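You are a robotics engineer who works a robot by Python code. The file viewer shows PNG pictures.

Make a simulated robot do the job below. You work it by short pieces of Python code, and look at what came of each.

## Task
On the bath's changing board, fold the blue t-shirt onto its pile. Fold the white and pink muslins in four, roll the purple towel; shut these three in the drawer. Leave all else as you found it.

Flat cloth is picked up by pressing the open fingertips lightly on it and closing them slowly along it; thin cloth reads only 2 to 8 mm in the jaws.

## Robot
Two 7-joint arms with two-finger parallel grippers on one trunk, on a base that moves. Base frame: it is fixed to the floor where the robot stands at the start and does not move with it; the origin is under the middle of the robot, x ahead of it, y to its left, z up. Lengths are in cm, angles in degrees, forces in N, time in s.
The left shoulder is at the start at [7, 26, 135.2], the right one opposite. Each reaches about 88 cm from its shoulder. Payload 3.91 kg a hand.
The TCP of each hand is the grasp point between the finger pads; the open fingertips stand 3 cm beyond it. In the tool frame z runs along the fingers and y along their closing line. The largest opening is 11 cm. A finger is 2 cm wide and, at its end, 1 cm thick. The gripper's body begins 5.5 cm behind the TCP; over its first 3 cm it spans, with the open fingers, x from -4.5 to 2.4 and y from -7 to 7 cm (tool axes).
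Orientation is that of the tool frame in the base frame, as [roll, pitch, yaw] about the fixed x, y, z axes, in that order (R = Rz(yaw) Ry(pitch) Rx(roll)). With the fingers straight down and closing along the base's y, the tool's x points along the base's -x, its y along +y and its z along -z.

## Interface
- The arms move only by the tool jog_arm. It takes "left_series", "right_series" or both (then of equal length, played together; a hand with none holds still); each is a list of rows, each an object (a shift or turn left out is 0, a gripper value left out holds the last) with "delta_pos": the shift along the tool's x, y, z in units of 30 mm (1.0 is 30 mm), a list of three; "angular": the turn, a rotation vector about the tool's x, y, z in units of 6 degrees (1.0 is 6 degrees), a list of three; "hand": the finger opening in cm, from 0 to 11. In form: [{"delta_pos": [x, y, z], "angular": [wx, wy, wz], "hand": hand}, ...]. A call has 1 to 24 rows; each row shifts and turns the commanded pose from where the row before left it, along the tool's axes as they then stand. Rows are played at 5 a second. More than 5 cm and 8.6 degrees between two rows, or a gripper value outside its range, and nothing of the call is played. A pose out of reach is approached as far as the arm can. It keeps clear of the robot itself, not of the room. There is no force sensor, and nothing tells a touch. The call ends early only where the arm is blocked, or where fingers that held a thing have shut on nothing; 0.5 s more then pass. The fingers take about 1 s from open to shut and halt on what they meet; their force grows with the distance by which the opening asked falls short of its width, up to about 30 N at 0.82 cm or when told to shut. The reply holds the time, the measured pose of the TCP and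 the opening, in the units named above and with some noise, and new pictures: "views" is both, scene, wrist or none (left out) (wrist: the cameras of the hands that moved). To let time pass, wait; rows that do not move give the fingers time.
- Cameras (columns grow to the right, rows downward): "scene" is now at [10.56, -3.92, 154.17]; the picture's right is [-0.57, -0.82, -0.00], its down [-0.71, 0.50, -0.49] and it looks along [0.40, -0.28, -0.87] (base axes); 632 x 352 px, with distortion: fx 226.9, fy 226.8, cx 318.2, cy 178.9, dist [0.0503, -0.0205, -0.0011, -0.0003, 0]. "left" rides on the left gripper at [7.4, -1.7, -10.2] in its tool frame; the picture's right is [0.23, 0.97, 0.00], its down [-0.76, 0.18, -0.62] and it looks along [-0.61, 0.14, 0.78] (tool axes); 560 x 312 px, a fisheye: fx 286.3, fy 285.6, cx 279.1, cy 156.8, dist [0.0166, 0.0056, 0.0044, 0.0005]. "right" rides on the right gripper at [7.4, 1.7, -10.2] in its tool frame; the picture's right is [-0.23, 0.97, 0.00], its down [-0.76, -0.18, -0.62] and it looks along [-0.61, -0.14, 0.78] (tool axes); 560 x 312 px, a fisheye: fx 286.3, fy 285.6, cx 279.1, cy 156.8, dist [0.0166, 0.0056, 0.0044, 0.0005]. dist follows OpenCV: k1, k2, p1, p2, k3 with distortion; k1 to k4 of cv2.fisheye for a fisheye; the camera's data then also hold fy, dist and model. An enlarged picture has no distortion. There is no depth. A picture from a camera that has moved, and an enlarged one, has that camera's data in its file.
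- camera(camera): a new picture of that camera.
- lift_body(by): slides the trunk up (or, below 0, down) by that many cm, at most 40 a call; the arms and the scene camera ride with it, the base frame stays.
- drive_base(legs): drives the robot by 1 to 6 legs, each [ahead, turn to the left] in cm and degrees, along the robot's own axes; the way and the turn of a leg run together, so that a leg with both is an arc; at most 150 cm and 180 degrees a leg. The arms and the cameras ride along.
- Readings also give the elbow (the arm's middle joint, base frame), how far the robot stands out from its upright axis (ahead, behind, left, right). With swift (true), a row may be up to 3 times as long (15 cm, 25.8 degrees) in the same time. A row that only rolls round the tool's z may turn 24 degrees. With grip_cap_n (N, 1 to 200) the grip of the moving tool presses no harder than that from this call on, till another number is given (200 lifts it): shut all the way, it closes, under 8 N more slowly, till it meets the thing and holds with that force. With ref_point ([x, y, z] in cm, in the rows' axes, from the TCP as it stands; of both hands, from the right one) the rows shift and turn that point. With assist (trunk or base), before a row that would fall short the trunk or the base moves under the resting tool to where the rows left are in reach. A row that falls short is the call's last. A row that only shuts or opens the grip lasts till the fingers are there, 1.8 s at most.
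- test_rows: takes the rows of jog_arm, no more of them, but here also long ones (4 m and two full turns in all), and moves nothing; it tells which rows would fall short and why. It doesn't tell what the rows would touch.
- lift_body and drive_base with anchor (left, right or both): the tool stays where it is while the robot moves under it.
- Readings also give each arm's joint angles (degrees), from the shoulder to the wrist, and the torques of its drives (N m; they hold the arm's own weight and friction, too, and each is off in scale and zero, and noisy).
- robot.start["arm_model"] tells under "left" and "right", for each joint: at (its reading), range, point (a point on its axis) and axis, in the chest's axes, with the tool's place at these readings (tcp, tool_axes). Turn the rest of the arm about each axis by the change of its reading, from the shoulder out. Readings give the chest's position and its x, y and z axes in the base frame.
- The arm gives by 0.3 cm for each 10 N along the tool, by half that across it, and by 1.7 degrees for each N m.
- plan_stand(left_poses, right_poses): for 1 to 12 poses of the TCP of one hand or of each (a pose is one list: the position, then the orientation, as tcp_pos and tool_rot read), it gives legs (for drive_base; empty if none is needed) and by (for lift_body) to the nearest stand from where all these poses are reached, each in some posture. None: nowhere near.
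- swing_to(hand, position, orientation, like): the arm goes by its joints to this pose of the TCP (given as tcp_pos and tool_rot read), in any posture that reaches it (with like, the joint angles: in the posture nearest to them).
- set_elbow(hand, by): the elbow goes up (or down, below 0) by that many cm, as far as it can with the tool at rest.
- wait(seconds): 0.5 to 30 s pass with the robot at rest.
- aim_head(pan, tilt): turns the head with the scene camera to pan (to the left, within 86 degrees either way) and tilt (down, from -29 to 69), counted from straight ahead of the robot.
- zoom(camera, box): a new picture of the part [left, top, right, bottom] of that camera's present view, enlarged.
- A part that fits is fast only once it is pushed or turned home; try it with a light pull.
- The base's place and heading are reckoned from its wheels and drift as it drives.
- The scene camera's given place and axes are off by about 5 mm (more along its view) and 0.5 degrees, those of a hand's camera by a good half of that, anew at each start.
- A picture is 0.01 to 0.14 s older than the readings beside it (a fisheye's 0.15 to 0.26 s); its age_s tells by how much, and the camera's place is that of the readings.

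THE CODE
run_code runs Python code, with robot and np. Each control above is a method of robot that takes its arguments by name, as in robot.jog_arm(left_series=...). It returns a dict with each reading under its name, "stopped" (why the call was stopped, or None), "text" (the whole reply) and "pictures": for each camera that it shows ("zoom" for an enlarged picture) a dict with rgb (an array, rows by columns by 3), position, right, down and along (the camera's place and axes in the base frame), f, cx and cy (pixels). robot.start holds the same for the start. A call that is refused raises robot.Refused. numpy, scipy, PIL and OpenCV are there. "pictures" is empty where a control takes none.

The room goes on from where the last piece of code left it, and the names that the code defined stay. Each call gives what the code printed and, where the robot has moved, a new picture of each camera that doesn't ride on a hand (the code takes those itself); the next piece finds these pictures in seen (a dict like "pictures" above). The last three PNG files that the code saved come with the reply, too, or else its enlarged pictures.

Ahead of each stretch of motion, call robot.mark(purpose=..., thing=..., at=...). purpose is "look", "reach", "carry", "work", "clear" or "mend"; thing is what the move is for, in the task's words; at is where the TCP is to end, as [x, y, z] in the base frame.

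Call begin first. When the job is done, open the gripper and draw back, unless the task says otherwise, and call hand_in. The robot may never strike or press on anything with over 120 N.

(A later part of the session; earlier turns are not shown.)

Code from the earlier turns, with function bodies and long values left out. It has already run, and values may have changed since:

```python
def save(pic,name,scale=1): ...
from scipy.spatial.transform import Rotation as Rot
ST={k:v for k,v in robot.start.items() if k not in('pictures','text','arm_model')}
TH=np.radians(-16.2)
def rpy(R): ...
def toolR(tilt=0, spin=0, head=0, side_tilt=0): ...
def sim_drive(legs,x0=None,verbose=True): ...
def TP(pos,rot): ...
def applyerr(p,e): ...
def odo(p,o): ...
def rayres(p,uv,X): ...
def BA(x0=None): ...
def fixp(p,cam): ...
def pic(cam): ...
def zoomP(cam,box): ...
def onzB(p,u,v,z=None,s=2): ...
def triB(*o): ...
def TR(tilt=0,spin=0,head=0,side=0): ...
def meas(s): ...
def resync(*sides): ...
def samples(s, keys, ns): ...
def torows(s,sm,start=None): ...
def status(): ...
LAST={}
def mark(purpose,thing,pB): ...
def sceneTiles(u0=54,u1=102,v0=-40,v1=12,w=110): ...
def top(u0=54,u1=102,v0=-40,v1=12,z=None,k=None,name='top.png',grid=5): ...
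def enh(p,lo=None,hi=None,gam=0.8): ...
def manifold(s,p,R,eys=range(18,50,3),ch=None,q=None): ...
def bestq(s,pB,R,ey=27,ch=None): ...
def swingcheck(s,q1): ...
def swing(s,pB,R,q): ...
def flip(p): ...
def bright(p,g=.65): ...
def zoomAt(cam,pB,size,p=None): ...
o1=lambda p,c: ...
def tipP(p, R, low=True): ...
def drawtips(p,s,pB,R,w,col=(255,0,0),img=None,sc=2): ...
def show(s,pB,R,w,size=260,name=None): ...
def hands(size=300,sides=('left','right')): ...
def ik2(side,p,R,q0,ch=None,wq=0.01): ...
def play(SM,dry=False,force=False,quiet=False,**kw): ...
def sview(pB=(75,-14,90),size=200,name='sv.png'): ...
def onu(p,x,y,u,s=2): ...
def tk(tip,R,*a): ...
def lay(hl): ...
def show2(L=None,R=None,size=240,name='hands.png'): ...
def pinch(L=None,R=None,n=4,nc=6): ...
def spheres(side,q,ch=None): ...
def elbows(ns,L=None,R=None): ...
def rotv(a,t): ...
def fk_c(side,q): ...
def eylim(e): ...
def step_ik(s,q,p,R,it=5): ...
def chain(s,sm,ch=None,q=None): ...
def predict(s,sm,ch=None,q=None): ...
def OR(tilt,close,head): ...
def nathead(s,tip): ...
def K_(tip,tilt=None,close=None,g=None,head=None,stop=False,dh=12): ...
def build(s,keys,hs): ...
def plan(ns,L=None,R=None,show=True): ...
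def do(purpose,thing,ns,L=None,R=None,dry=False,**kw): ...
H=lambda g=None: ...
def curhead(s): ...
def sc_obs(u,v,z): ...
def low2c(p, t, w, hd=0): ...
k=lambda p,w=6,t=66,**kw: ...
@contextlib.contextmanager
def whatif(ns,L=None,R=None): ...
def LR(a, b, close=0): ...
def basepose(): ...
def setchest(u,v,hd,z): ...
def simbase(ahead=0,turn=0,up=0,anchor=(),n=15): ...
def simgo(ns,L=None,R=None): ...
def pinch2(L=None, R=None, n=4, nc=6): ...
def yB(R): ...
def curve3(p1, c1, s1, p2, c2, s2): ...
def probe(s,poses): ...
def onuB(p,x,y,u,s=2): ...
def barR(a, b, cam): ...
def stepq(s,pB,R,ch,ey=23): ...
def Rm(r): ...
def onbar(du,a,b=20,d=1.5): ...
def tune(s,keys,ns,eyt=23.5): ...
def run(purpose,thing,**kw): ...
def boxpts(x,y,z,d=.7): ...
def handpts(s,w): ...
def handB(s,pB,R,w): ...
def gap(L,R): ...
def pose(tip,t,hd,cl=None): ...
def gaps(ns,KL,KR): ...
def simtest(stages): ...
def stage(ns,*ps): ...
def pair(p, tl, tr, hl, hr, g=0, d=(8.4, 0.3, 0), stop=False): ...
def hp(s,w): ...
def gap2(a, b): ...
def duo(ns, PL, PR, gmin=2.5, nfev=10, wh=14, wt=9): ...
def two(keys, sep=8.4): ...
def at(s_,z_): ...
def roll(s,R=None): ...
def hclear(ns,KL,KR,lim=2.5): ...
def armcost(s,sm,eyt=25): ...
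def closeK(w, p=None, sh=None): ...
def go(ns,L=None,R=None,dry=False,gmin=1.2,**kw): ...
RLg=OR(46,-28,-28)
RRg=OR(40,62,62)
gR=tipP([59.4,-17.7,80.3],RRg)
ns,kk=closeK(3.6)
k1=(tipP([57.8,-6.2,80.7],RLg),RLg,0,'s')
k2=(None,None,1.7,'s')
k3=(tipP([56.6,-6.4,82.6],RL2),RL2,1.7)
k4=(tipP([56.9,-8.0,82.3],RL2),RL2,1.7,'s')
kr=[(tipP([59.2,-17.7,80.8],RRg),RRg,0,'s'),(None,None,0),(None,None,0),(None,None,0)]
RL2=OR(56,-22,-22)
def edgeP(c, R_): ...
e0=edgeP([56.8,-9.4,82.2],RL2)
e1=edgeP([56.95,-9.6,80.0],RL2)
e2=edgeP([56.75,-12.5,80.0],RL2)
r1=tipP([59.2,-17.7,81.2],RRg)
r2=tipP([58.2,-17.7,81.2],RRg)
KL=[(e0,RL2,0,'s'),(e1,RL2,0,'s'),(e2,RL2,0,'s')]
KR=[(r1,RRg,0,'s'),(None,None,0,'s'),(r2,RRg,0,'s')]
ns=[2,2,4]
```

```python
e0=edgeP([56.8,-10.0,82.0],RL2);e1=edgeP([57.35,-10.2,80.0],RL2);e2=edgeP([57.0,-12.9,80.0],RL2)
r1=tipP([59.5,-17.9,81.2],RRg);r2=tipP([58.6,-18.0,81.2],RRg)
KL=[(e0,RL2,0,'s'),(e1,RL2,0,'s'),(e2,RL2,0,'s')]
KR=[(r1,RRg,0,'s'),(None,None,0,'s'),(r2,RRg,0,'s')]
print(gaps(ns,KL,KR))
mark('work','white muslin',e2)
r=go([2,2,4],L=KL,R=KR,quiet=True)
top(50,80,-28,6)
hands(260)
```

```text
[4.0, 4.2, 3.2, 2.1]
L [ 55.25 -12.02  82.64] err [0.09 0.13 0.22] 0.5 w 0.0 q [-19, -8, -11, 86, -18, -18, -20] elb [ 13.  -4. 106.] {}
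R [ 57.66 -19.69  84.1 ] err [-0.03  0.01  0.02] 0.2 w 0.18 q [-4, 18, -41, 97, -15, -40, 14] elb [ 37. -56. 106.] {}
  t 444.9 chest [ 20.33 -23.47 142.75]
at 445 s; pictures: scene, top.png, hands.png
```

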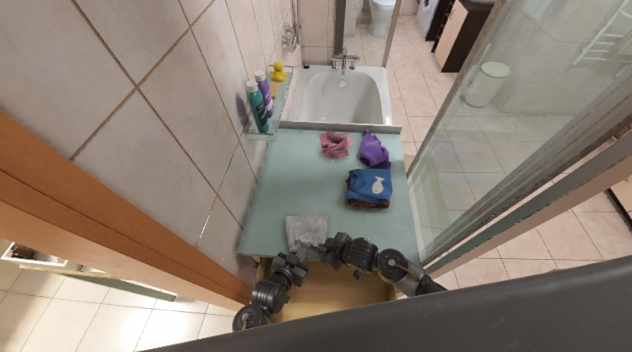

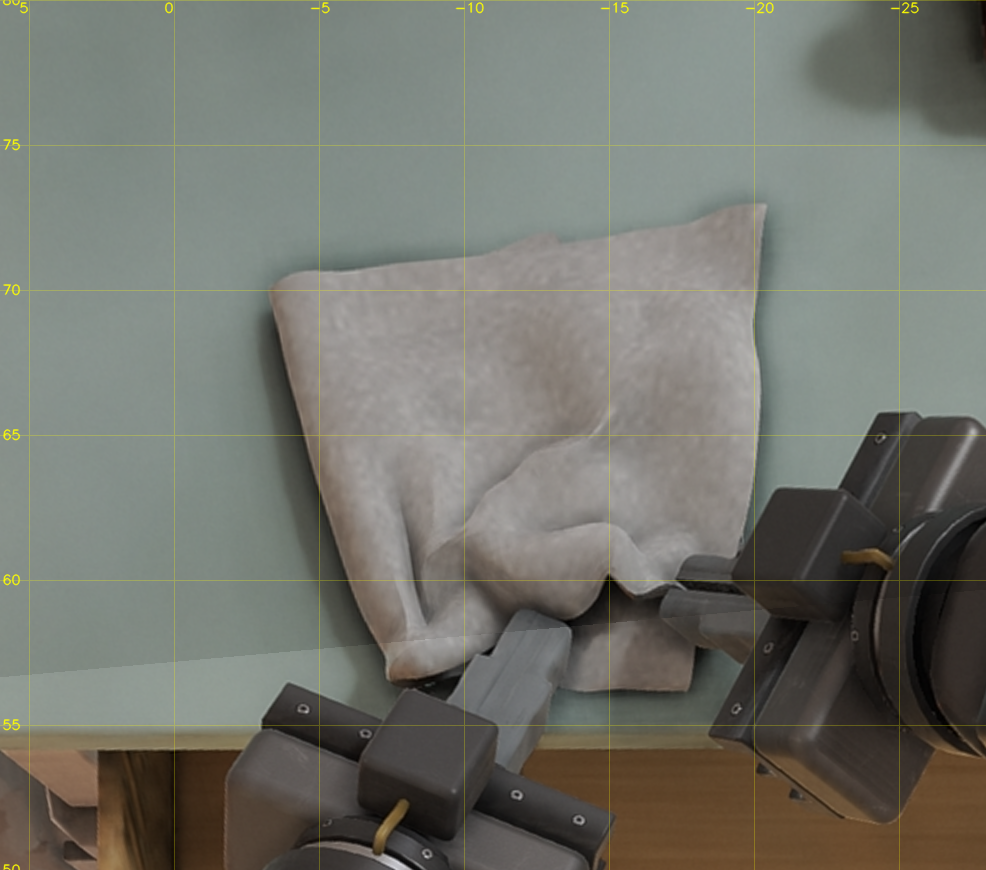

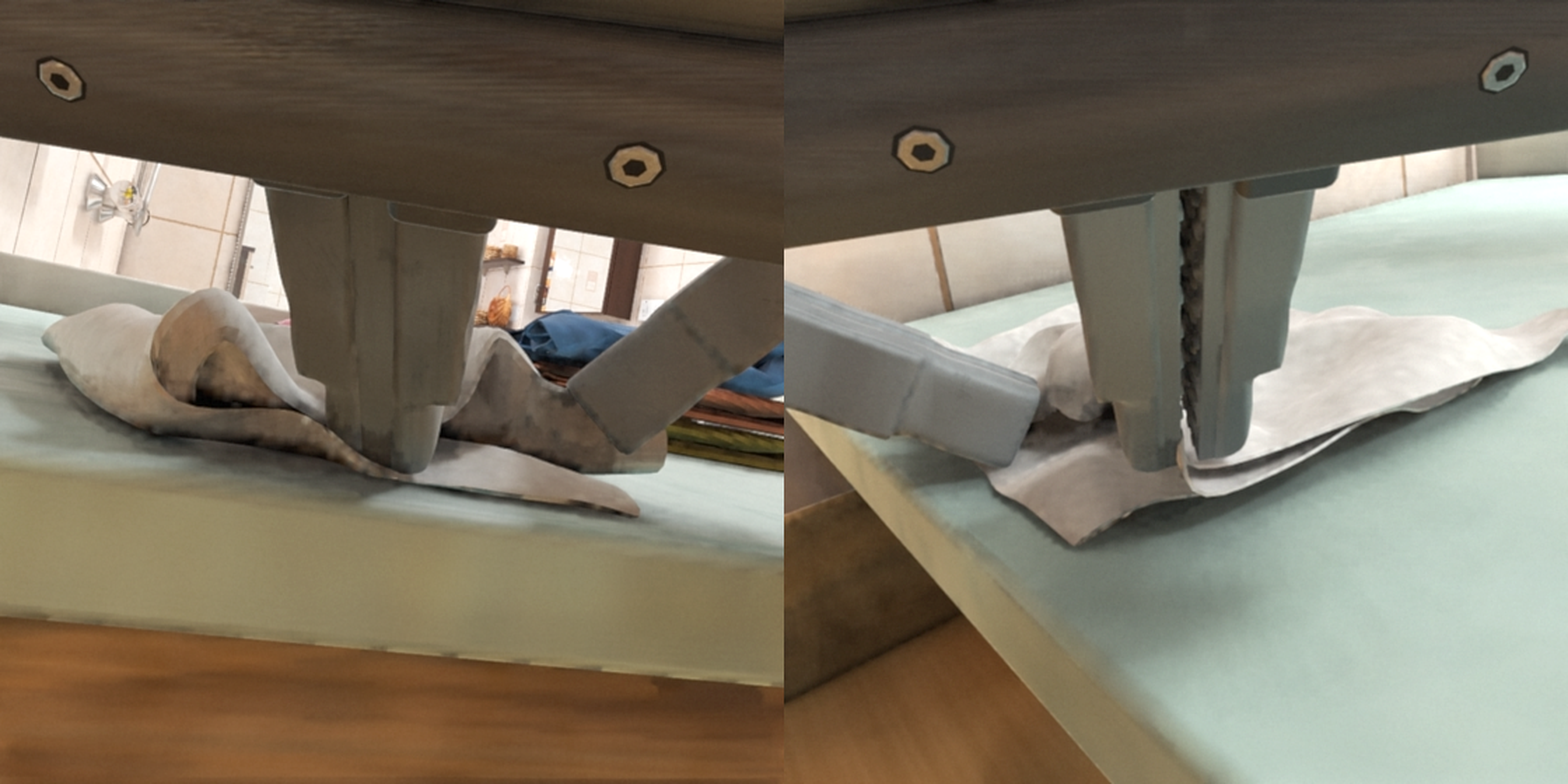

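```python
RLg=OR(48,-22,-22)
l1=edgeP([55.6,-11.9,81.4],RL2);l2=tipP([55.3,-8.0,83.3],RLg)
r1=tipP([58.2,-17.9,81.2],RRg);r2=tipP([57.45,-16.6,80.2],RRg)
KL=[(l1,RL2,0),(l2,RLg,3.2,'s')]
KR=[(r1,RRg,0),(r2,RRg,0,'s')]
print(gaps([2,4],KL,KR))
mark('work','white muslin',r2)
r=go([2,4],L=KL,R=KR,quiet=True)
top(50,80,-28,6)
hands(260)
```

```text
[2.7, 3.5, 4.8]
L [53.19 -7.17 85.94] err [-0.04 -0.01 -0.04] 0.2 w 3.2 q [-22, -4, -9, 101, -21, -36, -13] elb [ 10.  -2. 106.] {}
R [ 56.56 -18.31  83.19] err [ 0.02 -0.    0.11] 0.4 w 0.18 q [-4, 16, -44, 95, -11, -40, 12] elb [ 36. -55. 106.] {}
  t 446.5 chest [ 20.39 -23.48 142.68]
at 446 s; pictures: scene, top.png, hands.png
```

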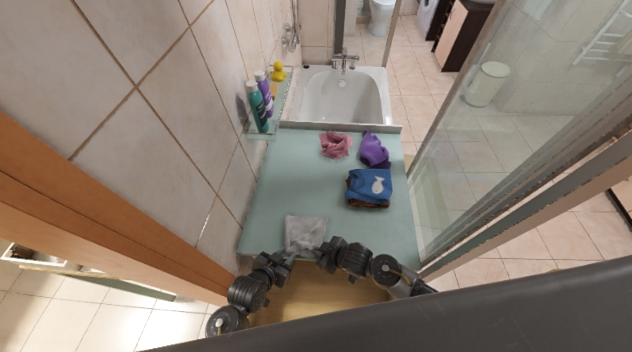

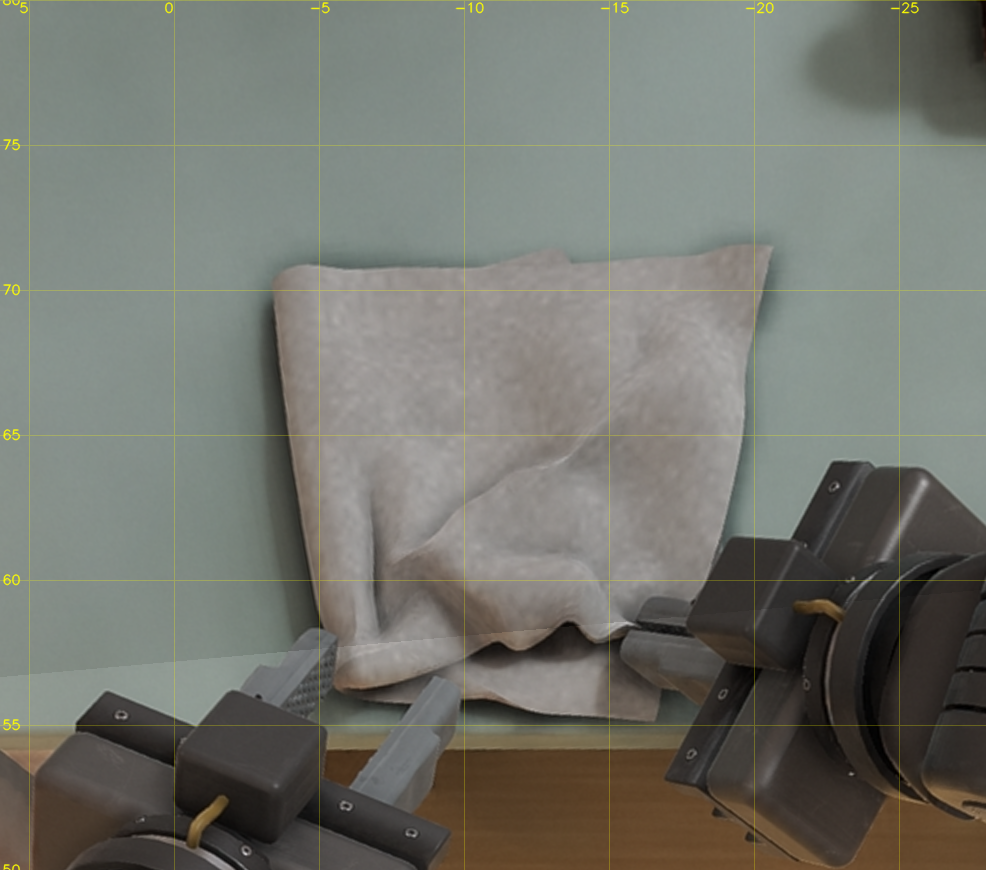

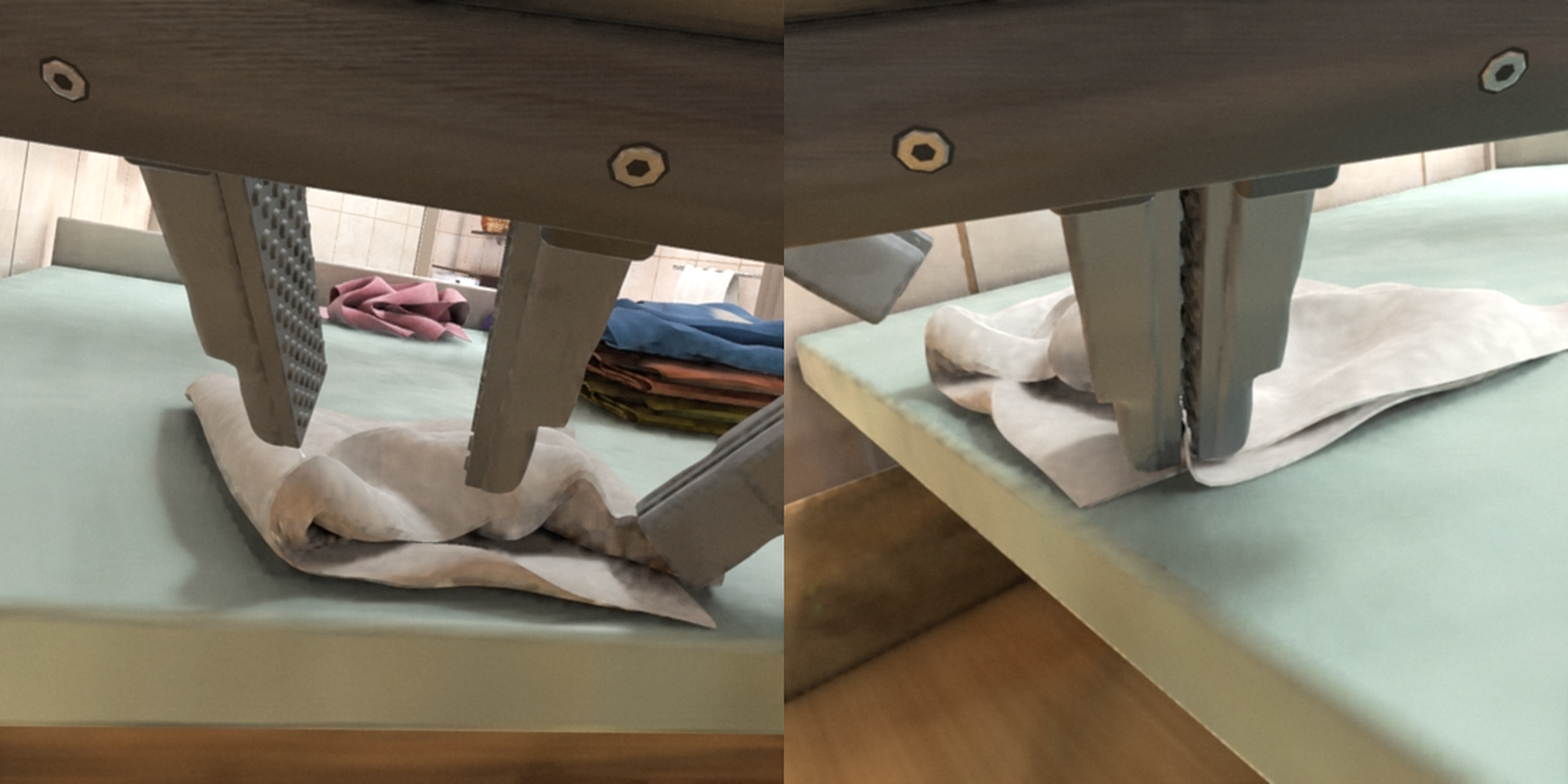

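```python
z=zoomAt('scene',[70,-14,80.5],60)
save(bright(z['rgb']) if 'bright' in globals() else z['rgb'],'a.png')
z2=zoomAt('right',[66,-19,80.3],110)
save(z2['rgb'],'b.png')
z3=zoomAt('left',[64,-10,81],130)
save(z3['rgb'],'c.png')
```

```text
at 446 s; pictures: a.png, b.png, c.png
```

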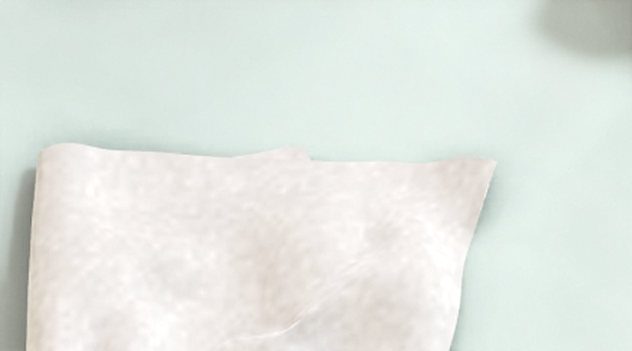

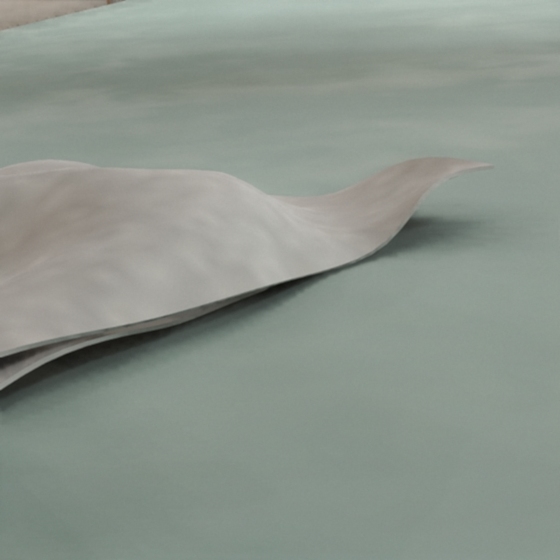

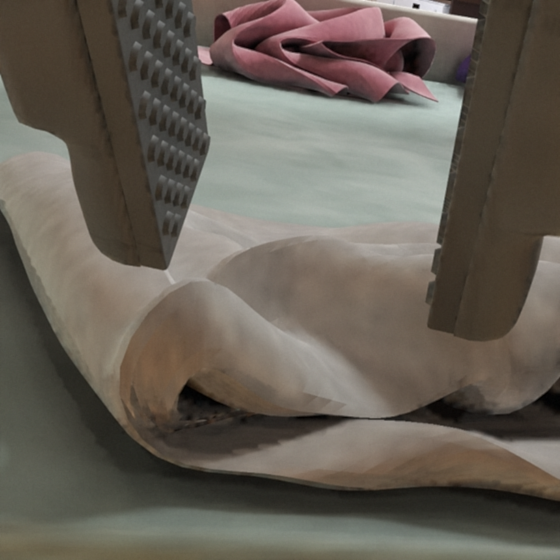

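```python
RLg=OR(46,-24,-24)
gL=tipP([57.7,-6.7,80.5],RLg)
show2((gL,RLg,3.4),(tipP([57.9,-16.0,80.0],RRg),RRg,3.4),260)
```

```text
at 446 s; pictures: hands.png
```

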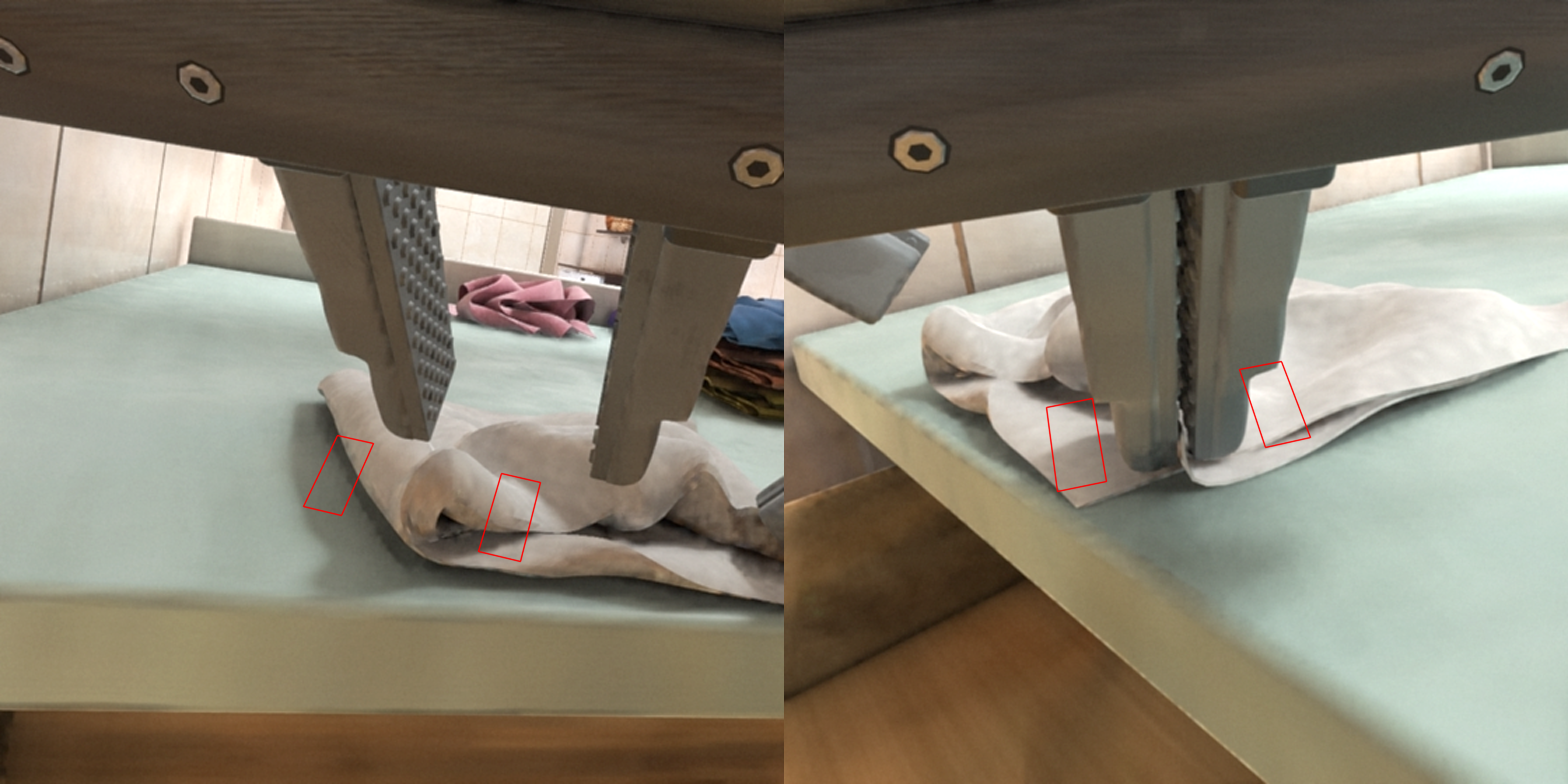

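```python
RLg=OR(44,-20,-20)
gL=tipP([58.3,-7.0,80.5],RLg)
pre=tipP([57.3,-6.8,82.4],RLg)
mark('reach','white muslin',gL)
ns,kk=closeK(3.5)
r=go([2,2]+ns,L=[(pre,RLg,3.5),(gL,RLg,3.5,'s')]+kk,quiet=True)
print(ST.keys() if isinstance(ST,dict) else type(ST))
hands(260)
```

```text
L [56.31 -6.28 83.27] err [-0.03  0.01 -0.01] 0.2 w 0.25 q [-16, -5, -9, 94, -17, -38, -15] elb [ 14.  -2. 106.] {}
R [ 56.55 -18.29  83.19] err [0.   0.01 0.11] 0.4 w 0.18 q [-4, 16, -44, 95, -11, -40, 12] elb [ 36. -55. 106.] {}
  t 449.8 chest [ 20.39 -23.47 142.68]
dict_keys(['stopped', 'time_s', 'left_tcp_pos', 'left_tool_rot', 'left_width', 'left_joint angles', 'left_joint torques', 'left_elbow', 'right_tcp_pos', 'right_tool_rot', 'right_width', 'right_joint angles', 'right_joint torques', 'right_elbow', 'trunk travel left (down, up)', 'robot x, y, heading', 'stands out', 'chest position', 'chest axes', 'head pan, tilt', "left joints allow a turn about the tool's z of", "right joints allow a turn about the tool's z of", 'left hand out of reach, approached as far as the arm can', 'stopped in row 2 (left hand)', 'stopped in row 3 (right hand)', 'stopped in row 3 (left hand)'])
at 450 s; pictures: scene, hands.png
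```

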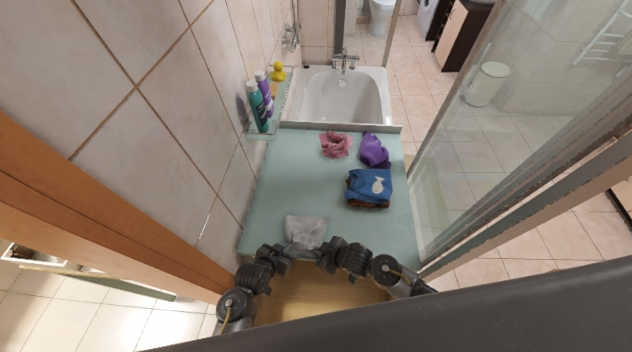

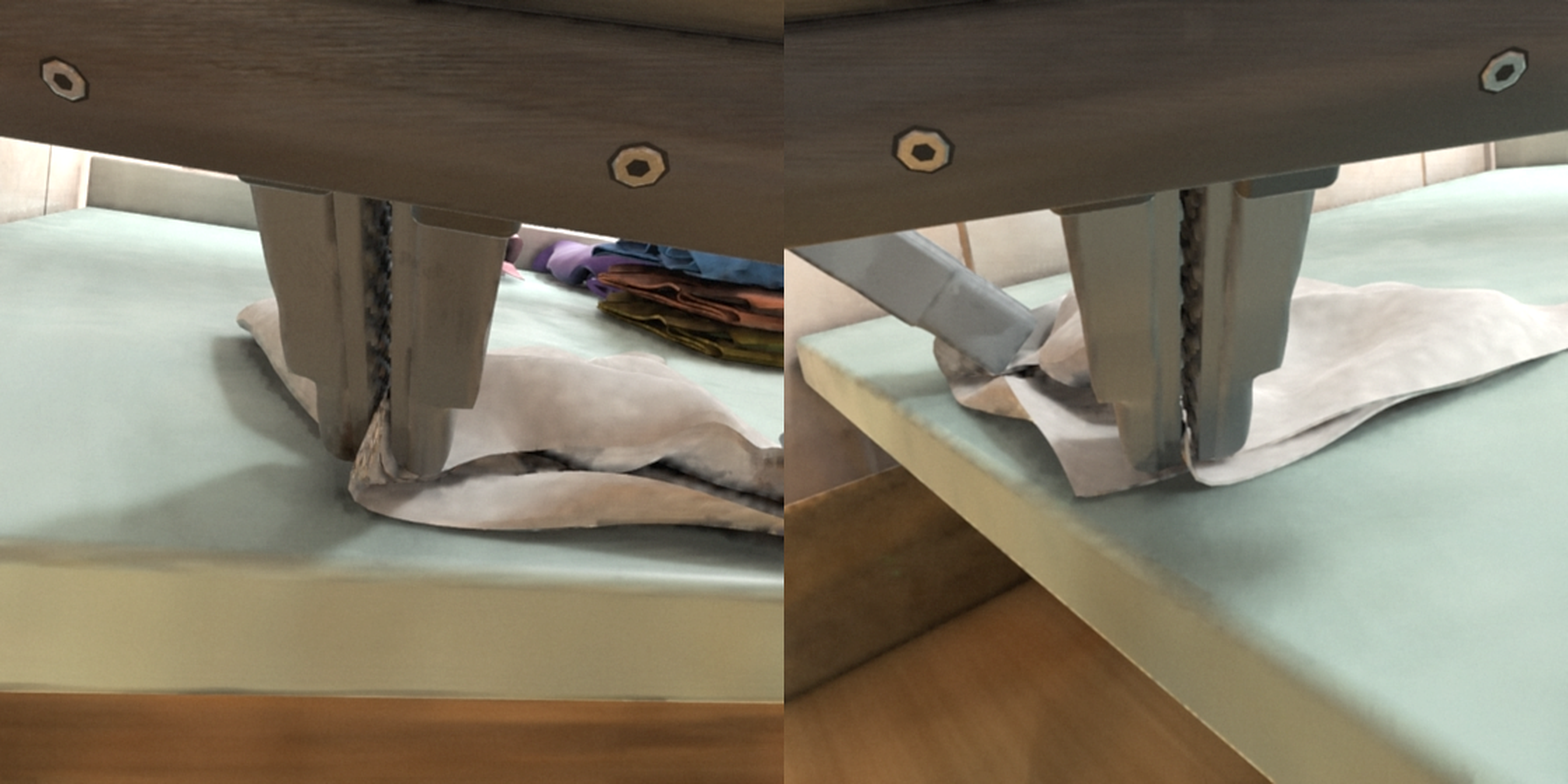

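```python
RRg2=OR(38,68,68)
l1=tipP([58.2,-5.7,80.8],RLg)
KL=[(l1,RLg,0,'s'),(None,None,0),(None,None,0)]
KR=[(None,None,0,'s'),(tipP([57.6,-16.6,80.6],RRg),RRg,1.6,'s'),(tipP([58.1,-15.7,82.2],RRg2),RRg2,3.4,'s')]
print(gaps([3,1,3],KL,KR))
mark('work','white muslin',l1)
r=go([3,1,3],L=KL,R=KR,quiet=True)
top(50,80,-28,6)
gR=tipP([58.3,-14.9,80.0],RRg2)
show2((l1,RLg,0),(gR,RRg2,3.4),260)
```

```text
[5.9, 6.1, 5.8]
L [56.24 -5.   83.54] err [-0.   -0.01 -0.04] 0.2 w 0.23 q [-16, -4, -8, 95, -19, -39, -13] elb [ 14.  -1. 106.] {}
R [ 57.43 -17.4   85.12] err [0.03 0.02 0.  ] 0.3 w 3.38 q [1, 17, -42, 97, -22, -45, 16] elb [ 39. -55. 106.] {}
  t 451.6 chest [ 20.42 -23.48 142.68]
at 452 s; pictures: scene, top.png, hands.png
```

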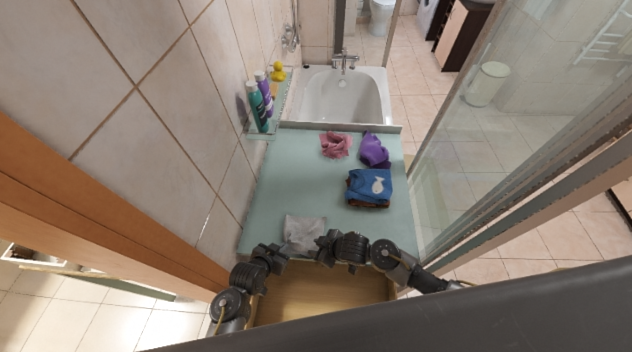

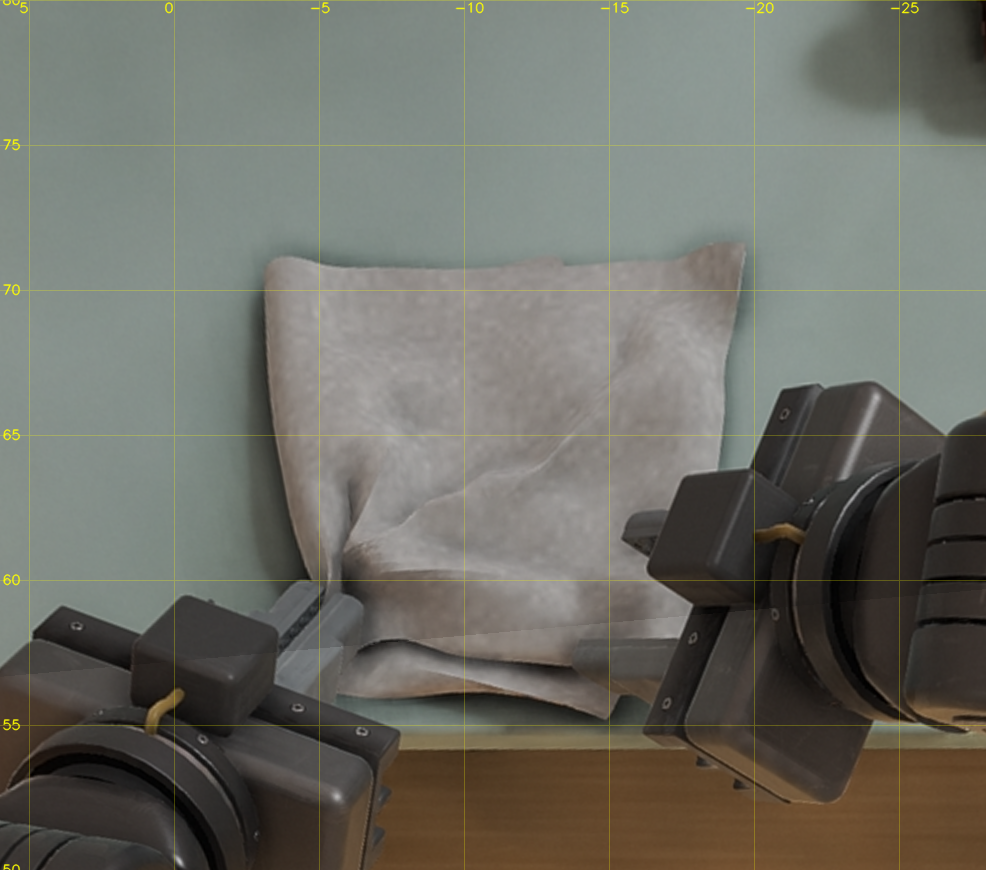

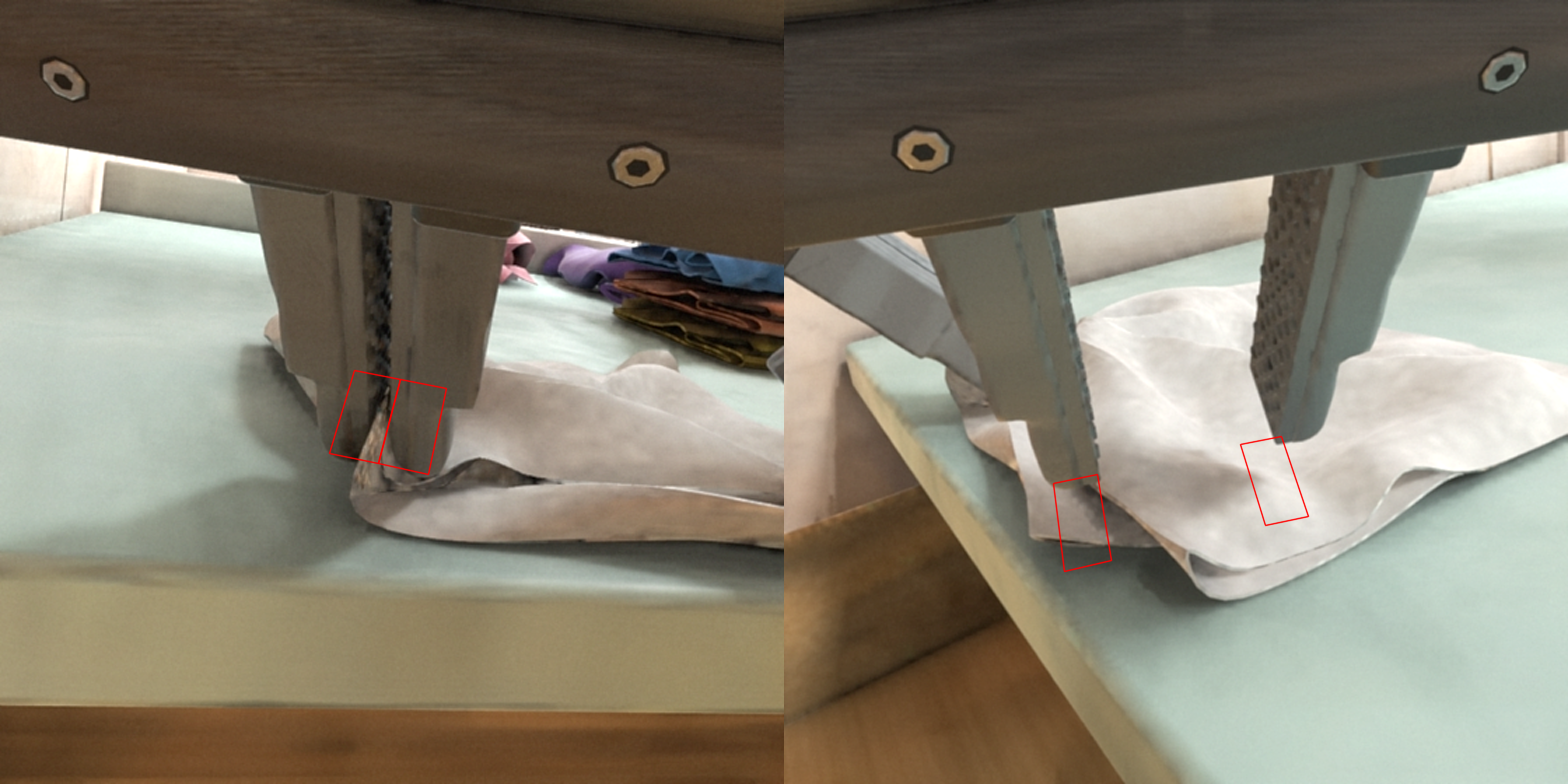

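```python
RRg2=OR(36,72,72)
gR=tipP([58.45,-13.5,79.85],RRg2)
show2(None,(gR,RRg2,3.4),260)
def kp(tip,t,hd,g=0,s=False,cl=None):
    p,R_=pose(tip,t,hd,cl);return (p,R_,g)+(('s',) if s else ())
KL=[(None,None,0),kp([54,-5.7,87],44,-22),kp([46,-5.7,80],34,-26),kp([40.5,-5.7,70.2],24,-30)]
KR=[(gR,RRg2,0),kp([54,-13.7,87],38,68),kp([46,-13.7,80],38,66),kp([40.5,-13.7,70.0],36,64)]
ns=[2,4,4,4]
print(gaps(ns,KL,KR));hclear(ns,KL,KR,3);elbows(ns,KL,KR)
```

```text
[3.6, 3.7, 3.8, 3.8, 3.8, 3.6, 3.4]
 hand clear {('left', 'dfront'): (1.6, 13), ('left', 'dleft'): (2.1, 13), ('right', 'board'): (2.8, 1), ('right', 'dfront'): (0.0, 13)}
left ey [23, 23, 24, 25, 26, 26, 26] J5 [-19, -20, -24, -27, -24, -19, -14] {'dfront': (1.2, 15)} 0.0
right ey [34, 33, 34, 34, 33, 32, 29] J5 [-24, -25, -24, -13, 2, 9, 12] {'dfront': (-0.3, 15)} 0.0
at 452 s; pictures: hands.png
```

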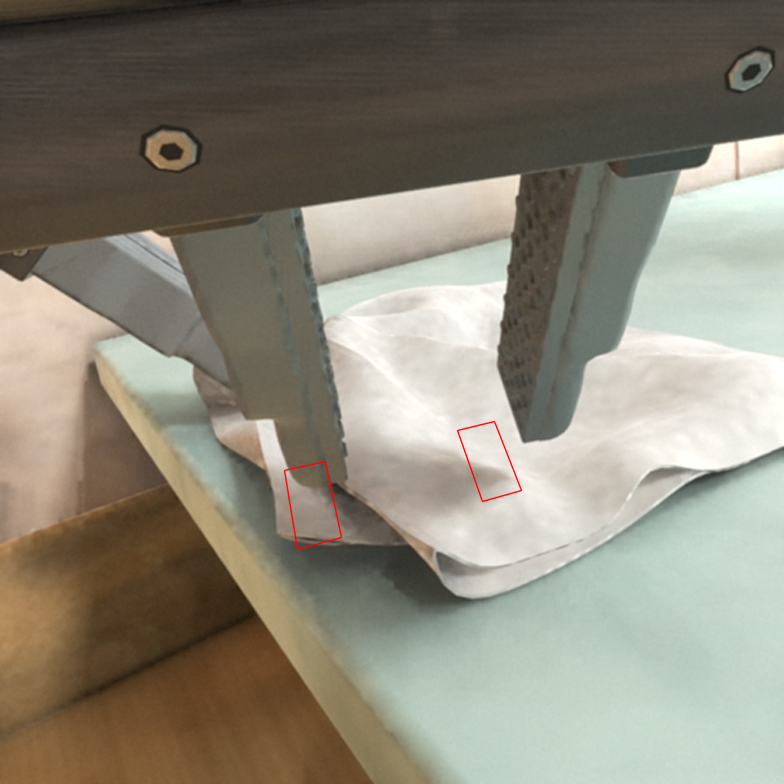

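```python
p=LAST['right']
for z in (80.0,80.4):
    print(z,[np.round(onzB(p,x,y,z,1.4)[:2],1).tolist() for x,y in [(280,538),(340,545),(402,545),(460,598),(690,478)]])
for tl,hl,tr,hr in [(20,-30,25,64),(16,-30,20,64),(16,-34,22,55),(12,-36,16,55),(20,-36,30,75)]:
    KL=[(None,None,0),kp([54,-5.7,87],44,-22),kp([46,-5.7,80],30,-26),kp([40.5,-5.7,70.2],tl,hl)]
    KR=[(gR,RRg2,0),kp([54,-13.5,87],38,68),kp([46,-13.5,80],32,66),kp([40.5,-13.5,70.0],tr,hr)]
    print(tl,hl,tr,hr,gaps(ns,KL,KR));hclear(ns,KL,KR,3);elbows(ns,KL,KR)
```

```text
80.0 [[55.4, -13.1], [56.3, -14.3], [57.3, -15.3], [57.3, -17.6], [63.6, -17.7]]
80.4 [[55.2, -13.7], [56.1, -14.9], [57.1, -15.9], [57.0, -18.1], [63.1, -18.2]]
20 -30 25 64 [3.6, 3.6, 3.6, 3.3, 2.7, 2.0, 1.5]
 hand clear {('left', 'dfront'): (2.4, 13), ('left', 'dleft'): (2.4, 13), ('right', 'board'): (2.8, 1), ('right', 'dfront'): (1.5, 13)}
left ey [23, 23, 24, 25, 25, 26, 26] J5 [-19, -20, -24, -27, -22, -15, -9] {'dfront': (2.0, 15)} 0.0
right ey [34, 33, 34, 34, 32, 30, 28] J5 [-24, -25, -23, -13, 2, 10, 14] {'dfront': (1.8, 15)} 0.0
16 -30 20 64 [3.6, 3.6, 3.6, 3.3, 2.7, 1.6, 0.7]
 hand clear {('left', 'dleft'): (2.7, 13), ('right', 'board'): (2.8, 1), ('right', 'dfront'): (2.1, 13)}
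left ey [23, 23, 24, 25, 25, 26, 26] J5 [-19, -20, -24, -27, -22, -14, -5] {'dfront': (2.8, 15)} 0.0
right ey [34, 33, 34, 34, 32, 30, 27] J5 [-24, -25, -23, -13, 2, 10, 14] {'dfront': (2.8, 15)} 0.0
16 -34 22 55 [3.6, 3.6, 3.6, 3.3, 2.7, 1.4, 0.4]
 hand clear {('left', 'dfront'): (2.8, 13), ('left', 'dleft'): (2.7, 13), ('right', 'board'): (2.8, 1), ('right', 'dfront'): (1.7, 13)}
left ey [23, 23, 24, 25, 25, 26, 26] J5 [-19, -20, -24, -27, -22, -15, -8] {'dfront': (2.8, 15)} 0.0
right ey [34, 33, 34, 34, 33, 30, 26] J5 [-24, -25, -23, -13, 2, 12, 20] {'dfront': (1.7, 15)} 0.0
12 -36 16 55 [3.6, 3.6, 3.6, 3.3, 2.7, 1.0, 0.2]
 hand clear {('right', 'board'): (2.8, 1), ('right', 'dfront'): (2.3, 13)}
left ey [23, 23, 24, 25, 25, 26, 26] J5 [-19, -20, -24, -27, -22, -15, -4] {} 0.0
right ey [34, 33, 34, 34, 33, 30, 25] J5 [-24, -25, -23, -13, 2, 12, 20] {'dfront': (3.0, 15)} 0.01
20 -36 30 75 [3.6, 3.6, 3.6, 3.2, 2.7, 3.0, 3.3]
 hand clear {('left', 'dfront'): (2.3, 13), ('left', 'dleft'): (2.4, 13), ('right', 'board'): (2.8, 1), ('right', 'dfront'): (1.9, 13)}
left ey [23, 23, 24, 25, 25, 26, 27] J5 [-19, -20, -24, -27, -22, -16, -13] {'dfront': (2.0, 15)} 0.0
right ey [34, 33, 34, 34, 32, 31, 30] J5 [-24, -25, -23, -13, 2, 8, 5] {'dfront': (2.7, 15)} 0.0
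at 452 s; pictures: none, as the robot has not moved
```

```python
gR=tipP([58.3,-13.8,79.9],RRg2)
pre=tipP([58.2,-14.3,81.9],RRg2)
mark('reach','white muslin',gR)
ns,kk=closeK(3.6)
r=go([2,2,1]+ns,R=[(pre,RRg2,3.6),(gR,RRg2,3.6,'s'),(None,None,3.6,'s')]+kk,quiet=True)
hands(260)
top(50,80,-28,6)
```

```text
L [56.19 -5.01 83.57] err [-0.05 -0.03 -0.01] 0.2 w 0.23 q [-16, -4, -8, 95, -19, -39, -13] elb [ 14.  -1. 106.] {}
R [ 57.84 -15.43  83.23] err [0.09 0.05 0.37] 0.6 w 0.64 q [4, 14, -44, 90, -25, -43, 15] elb [ 40. -52. 106.] {}
  t 459.4 chest [ 20.34 -23.49 142.68]
at 459 s; pictures: scene, hands.png, top.png
```

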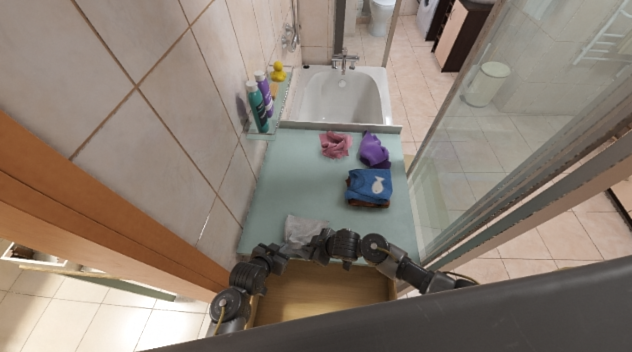

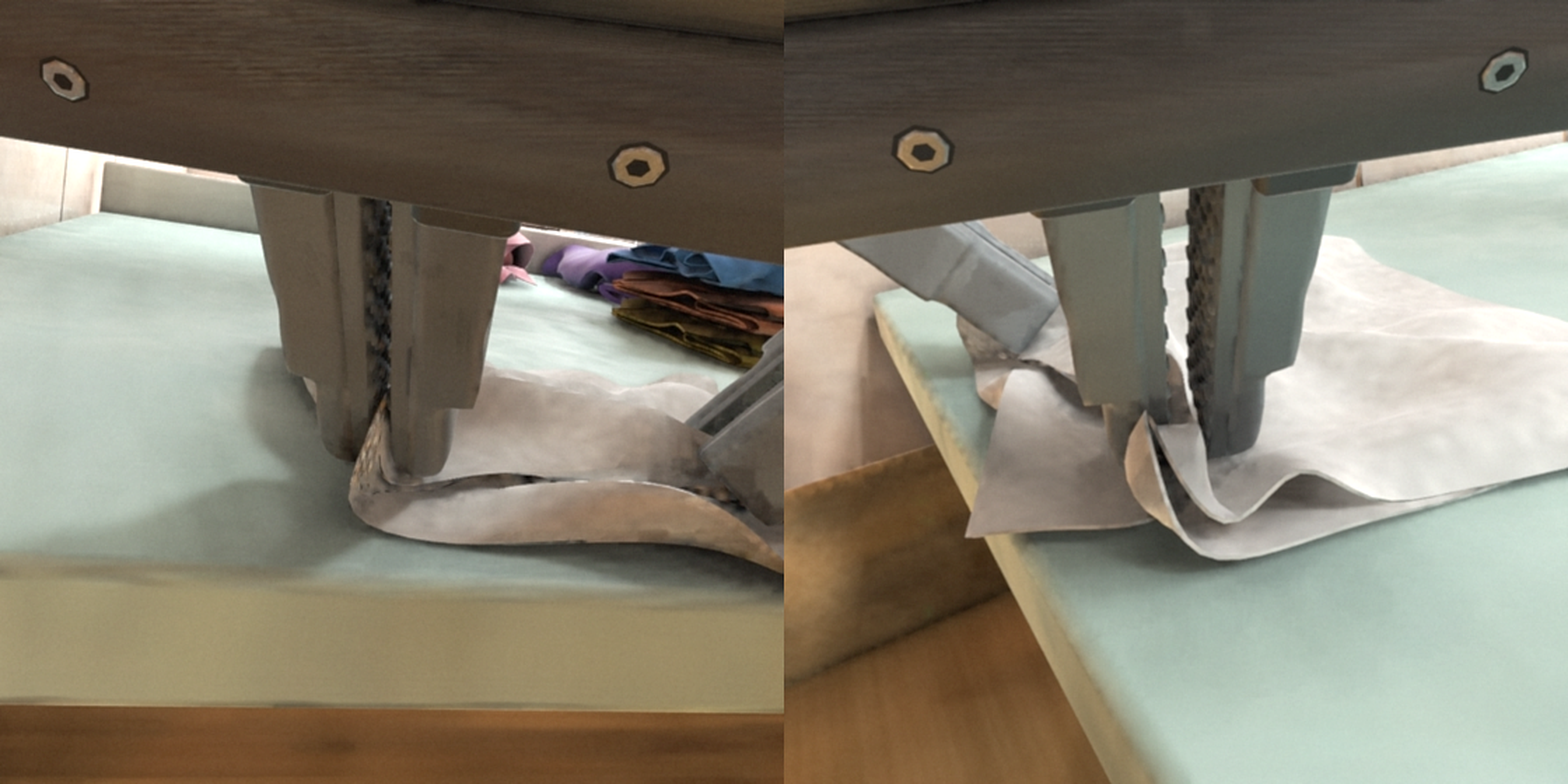

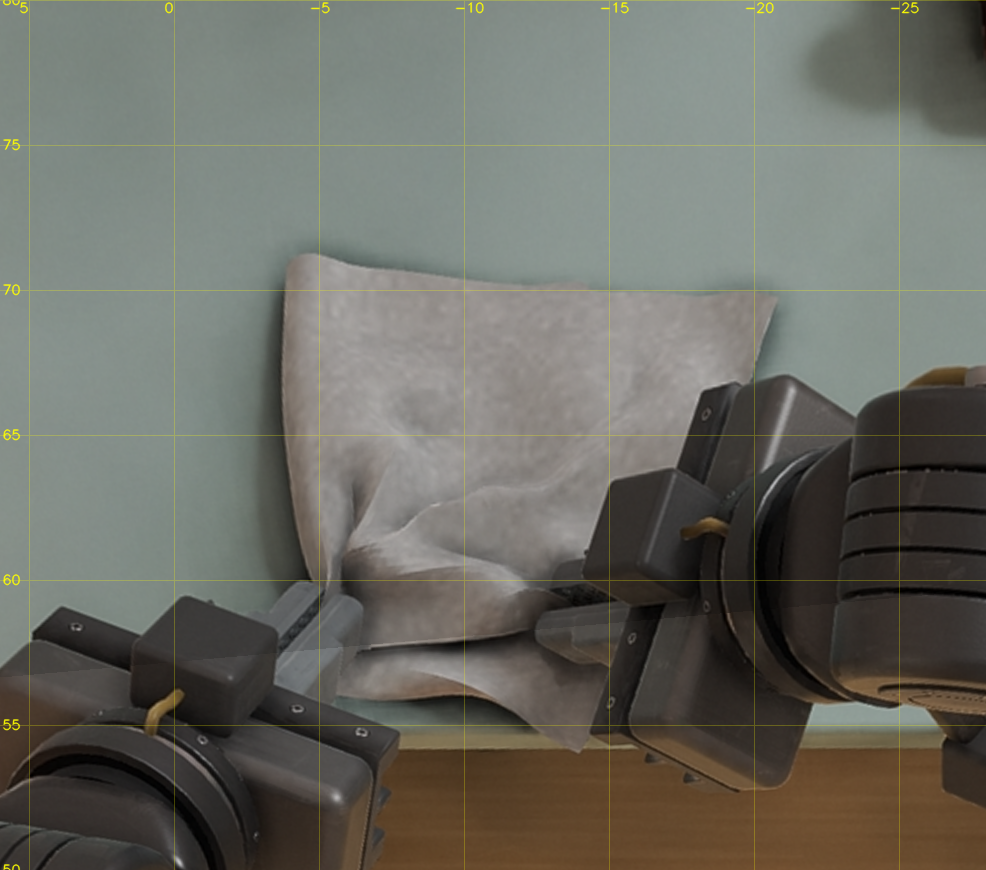

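```python
l1=tipP([58.2,-5.7,81.6],RLg);r1=tipP([58.1,-13.9,81.8],RRg2)
mark('carry','white muslin',r1)
r=go([3],L=[(l1,RLg,0,'s')],R=[(r1,RRg2,0,'s')],quiet=True)
hands(260)
top(50,80,-28,6)
```

```text
L [56.2  -5.   84.42] err [-0.05 -0.01  0.04] 0.2 w 0.23 q [-16, -4, -8, 97, -19, -40, -12] elb [ 14.  -1. 106.] {}
R [ 57.55 -15.54  84.73] err [-0.    0.04 -0.03] 0.3 w 0.18 q [4, 14, -43, 94, -27, -46, 17] elb [ 40. -53. 106.] {}
  t 460.4 chest [ 20.4  -23.46 142.68]
at 460 s; pictures: scene, hands.png, top.png
```

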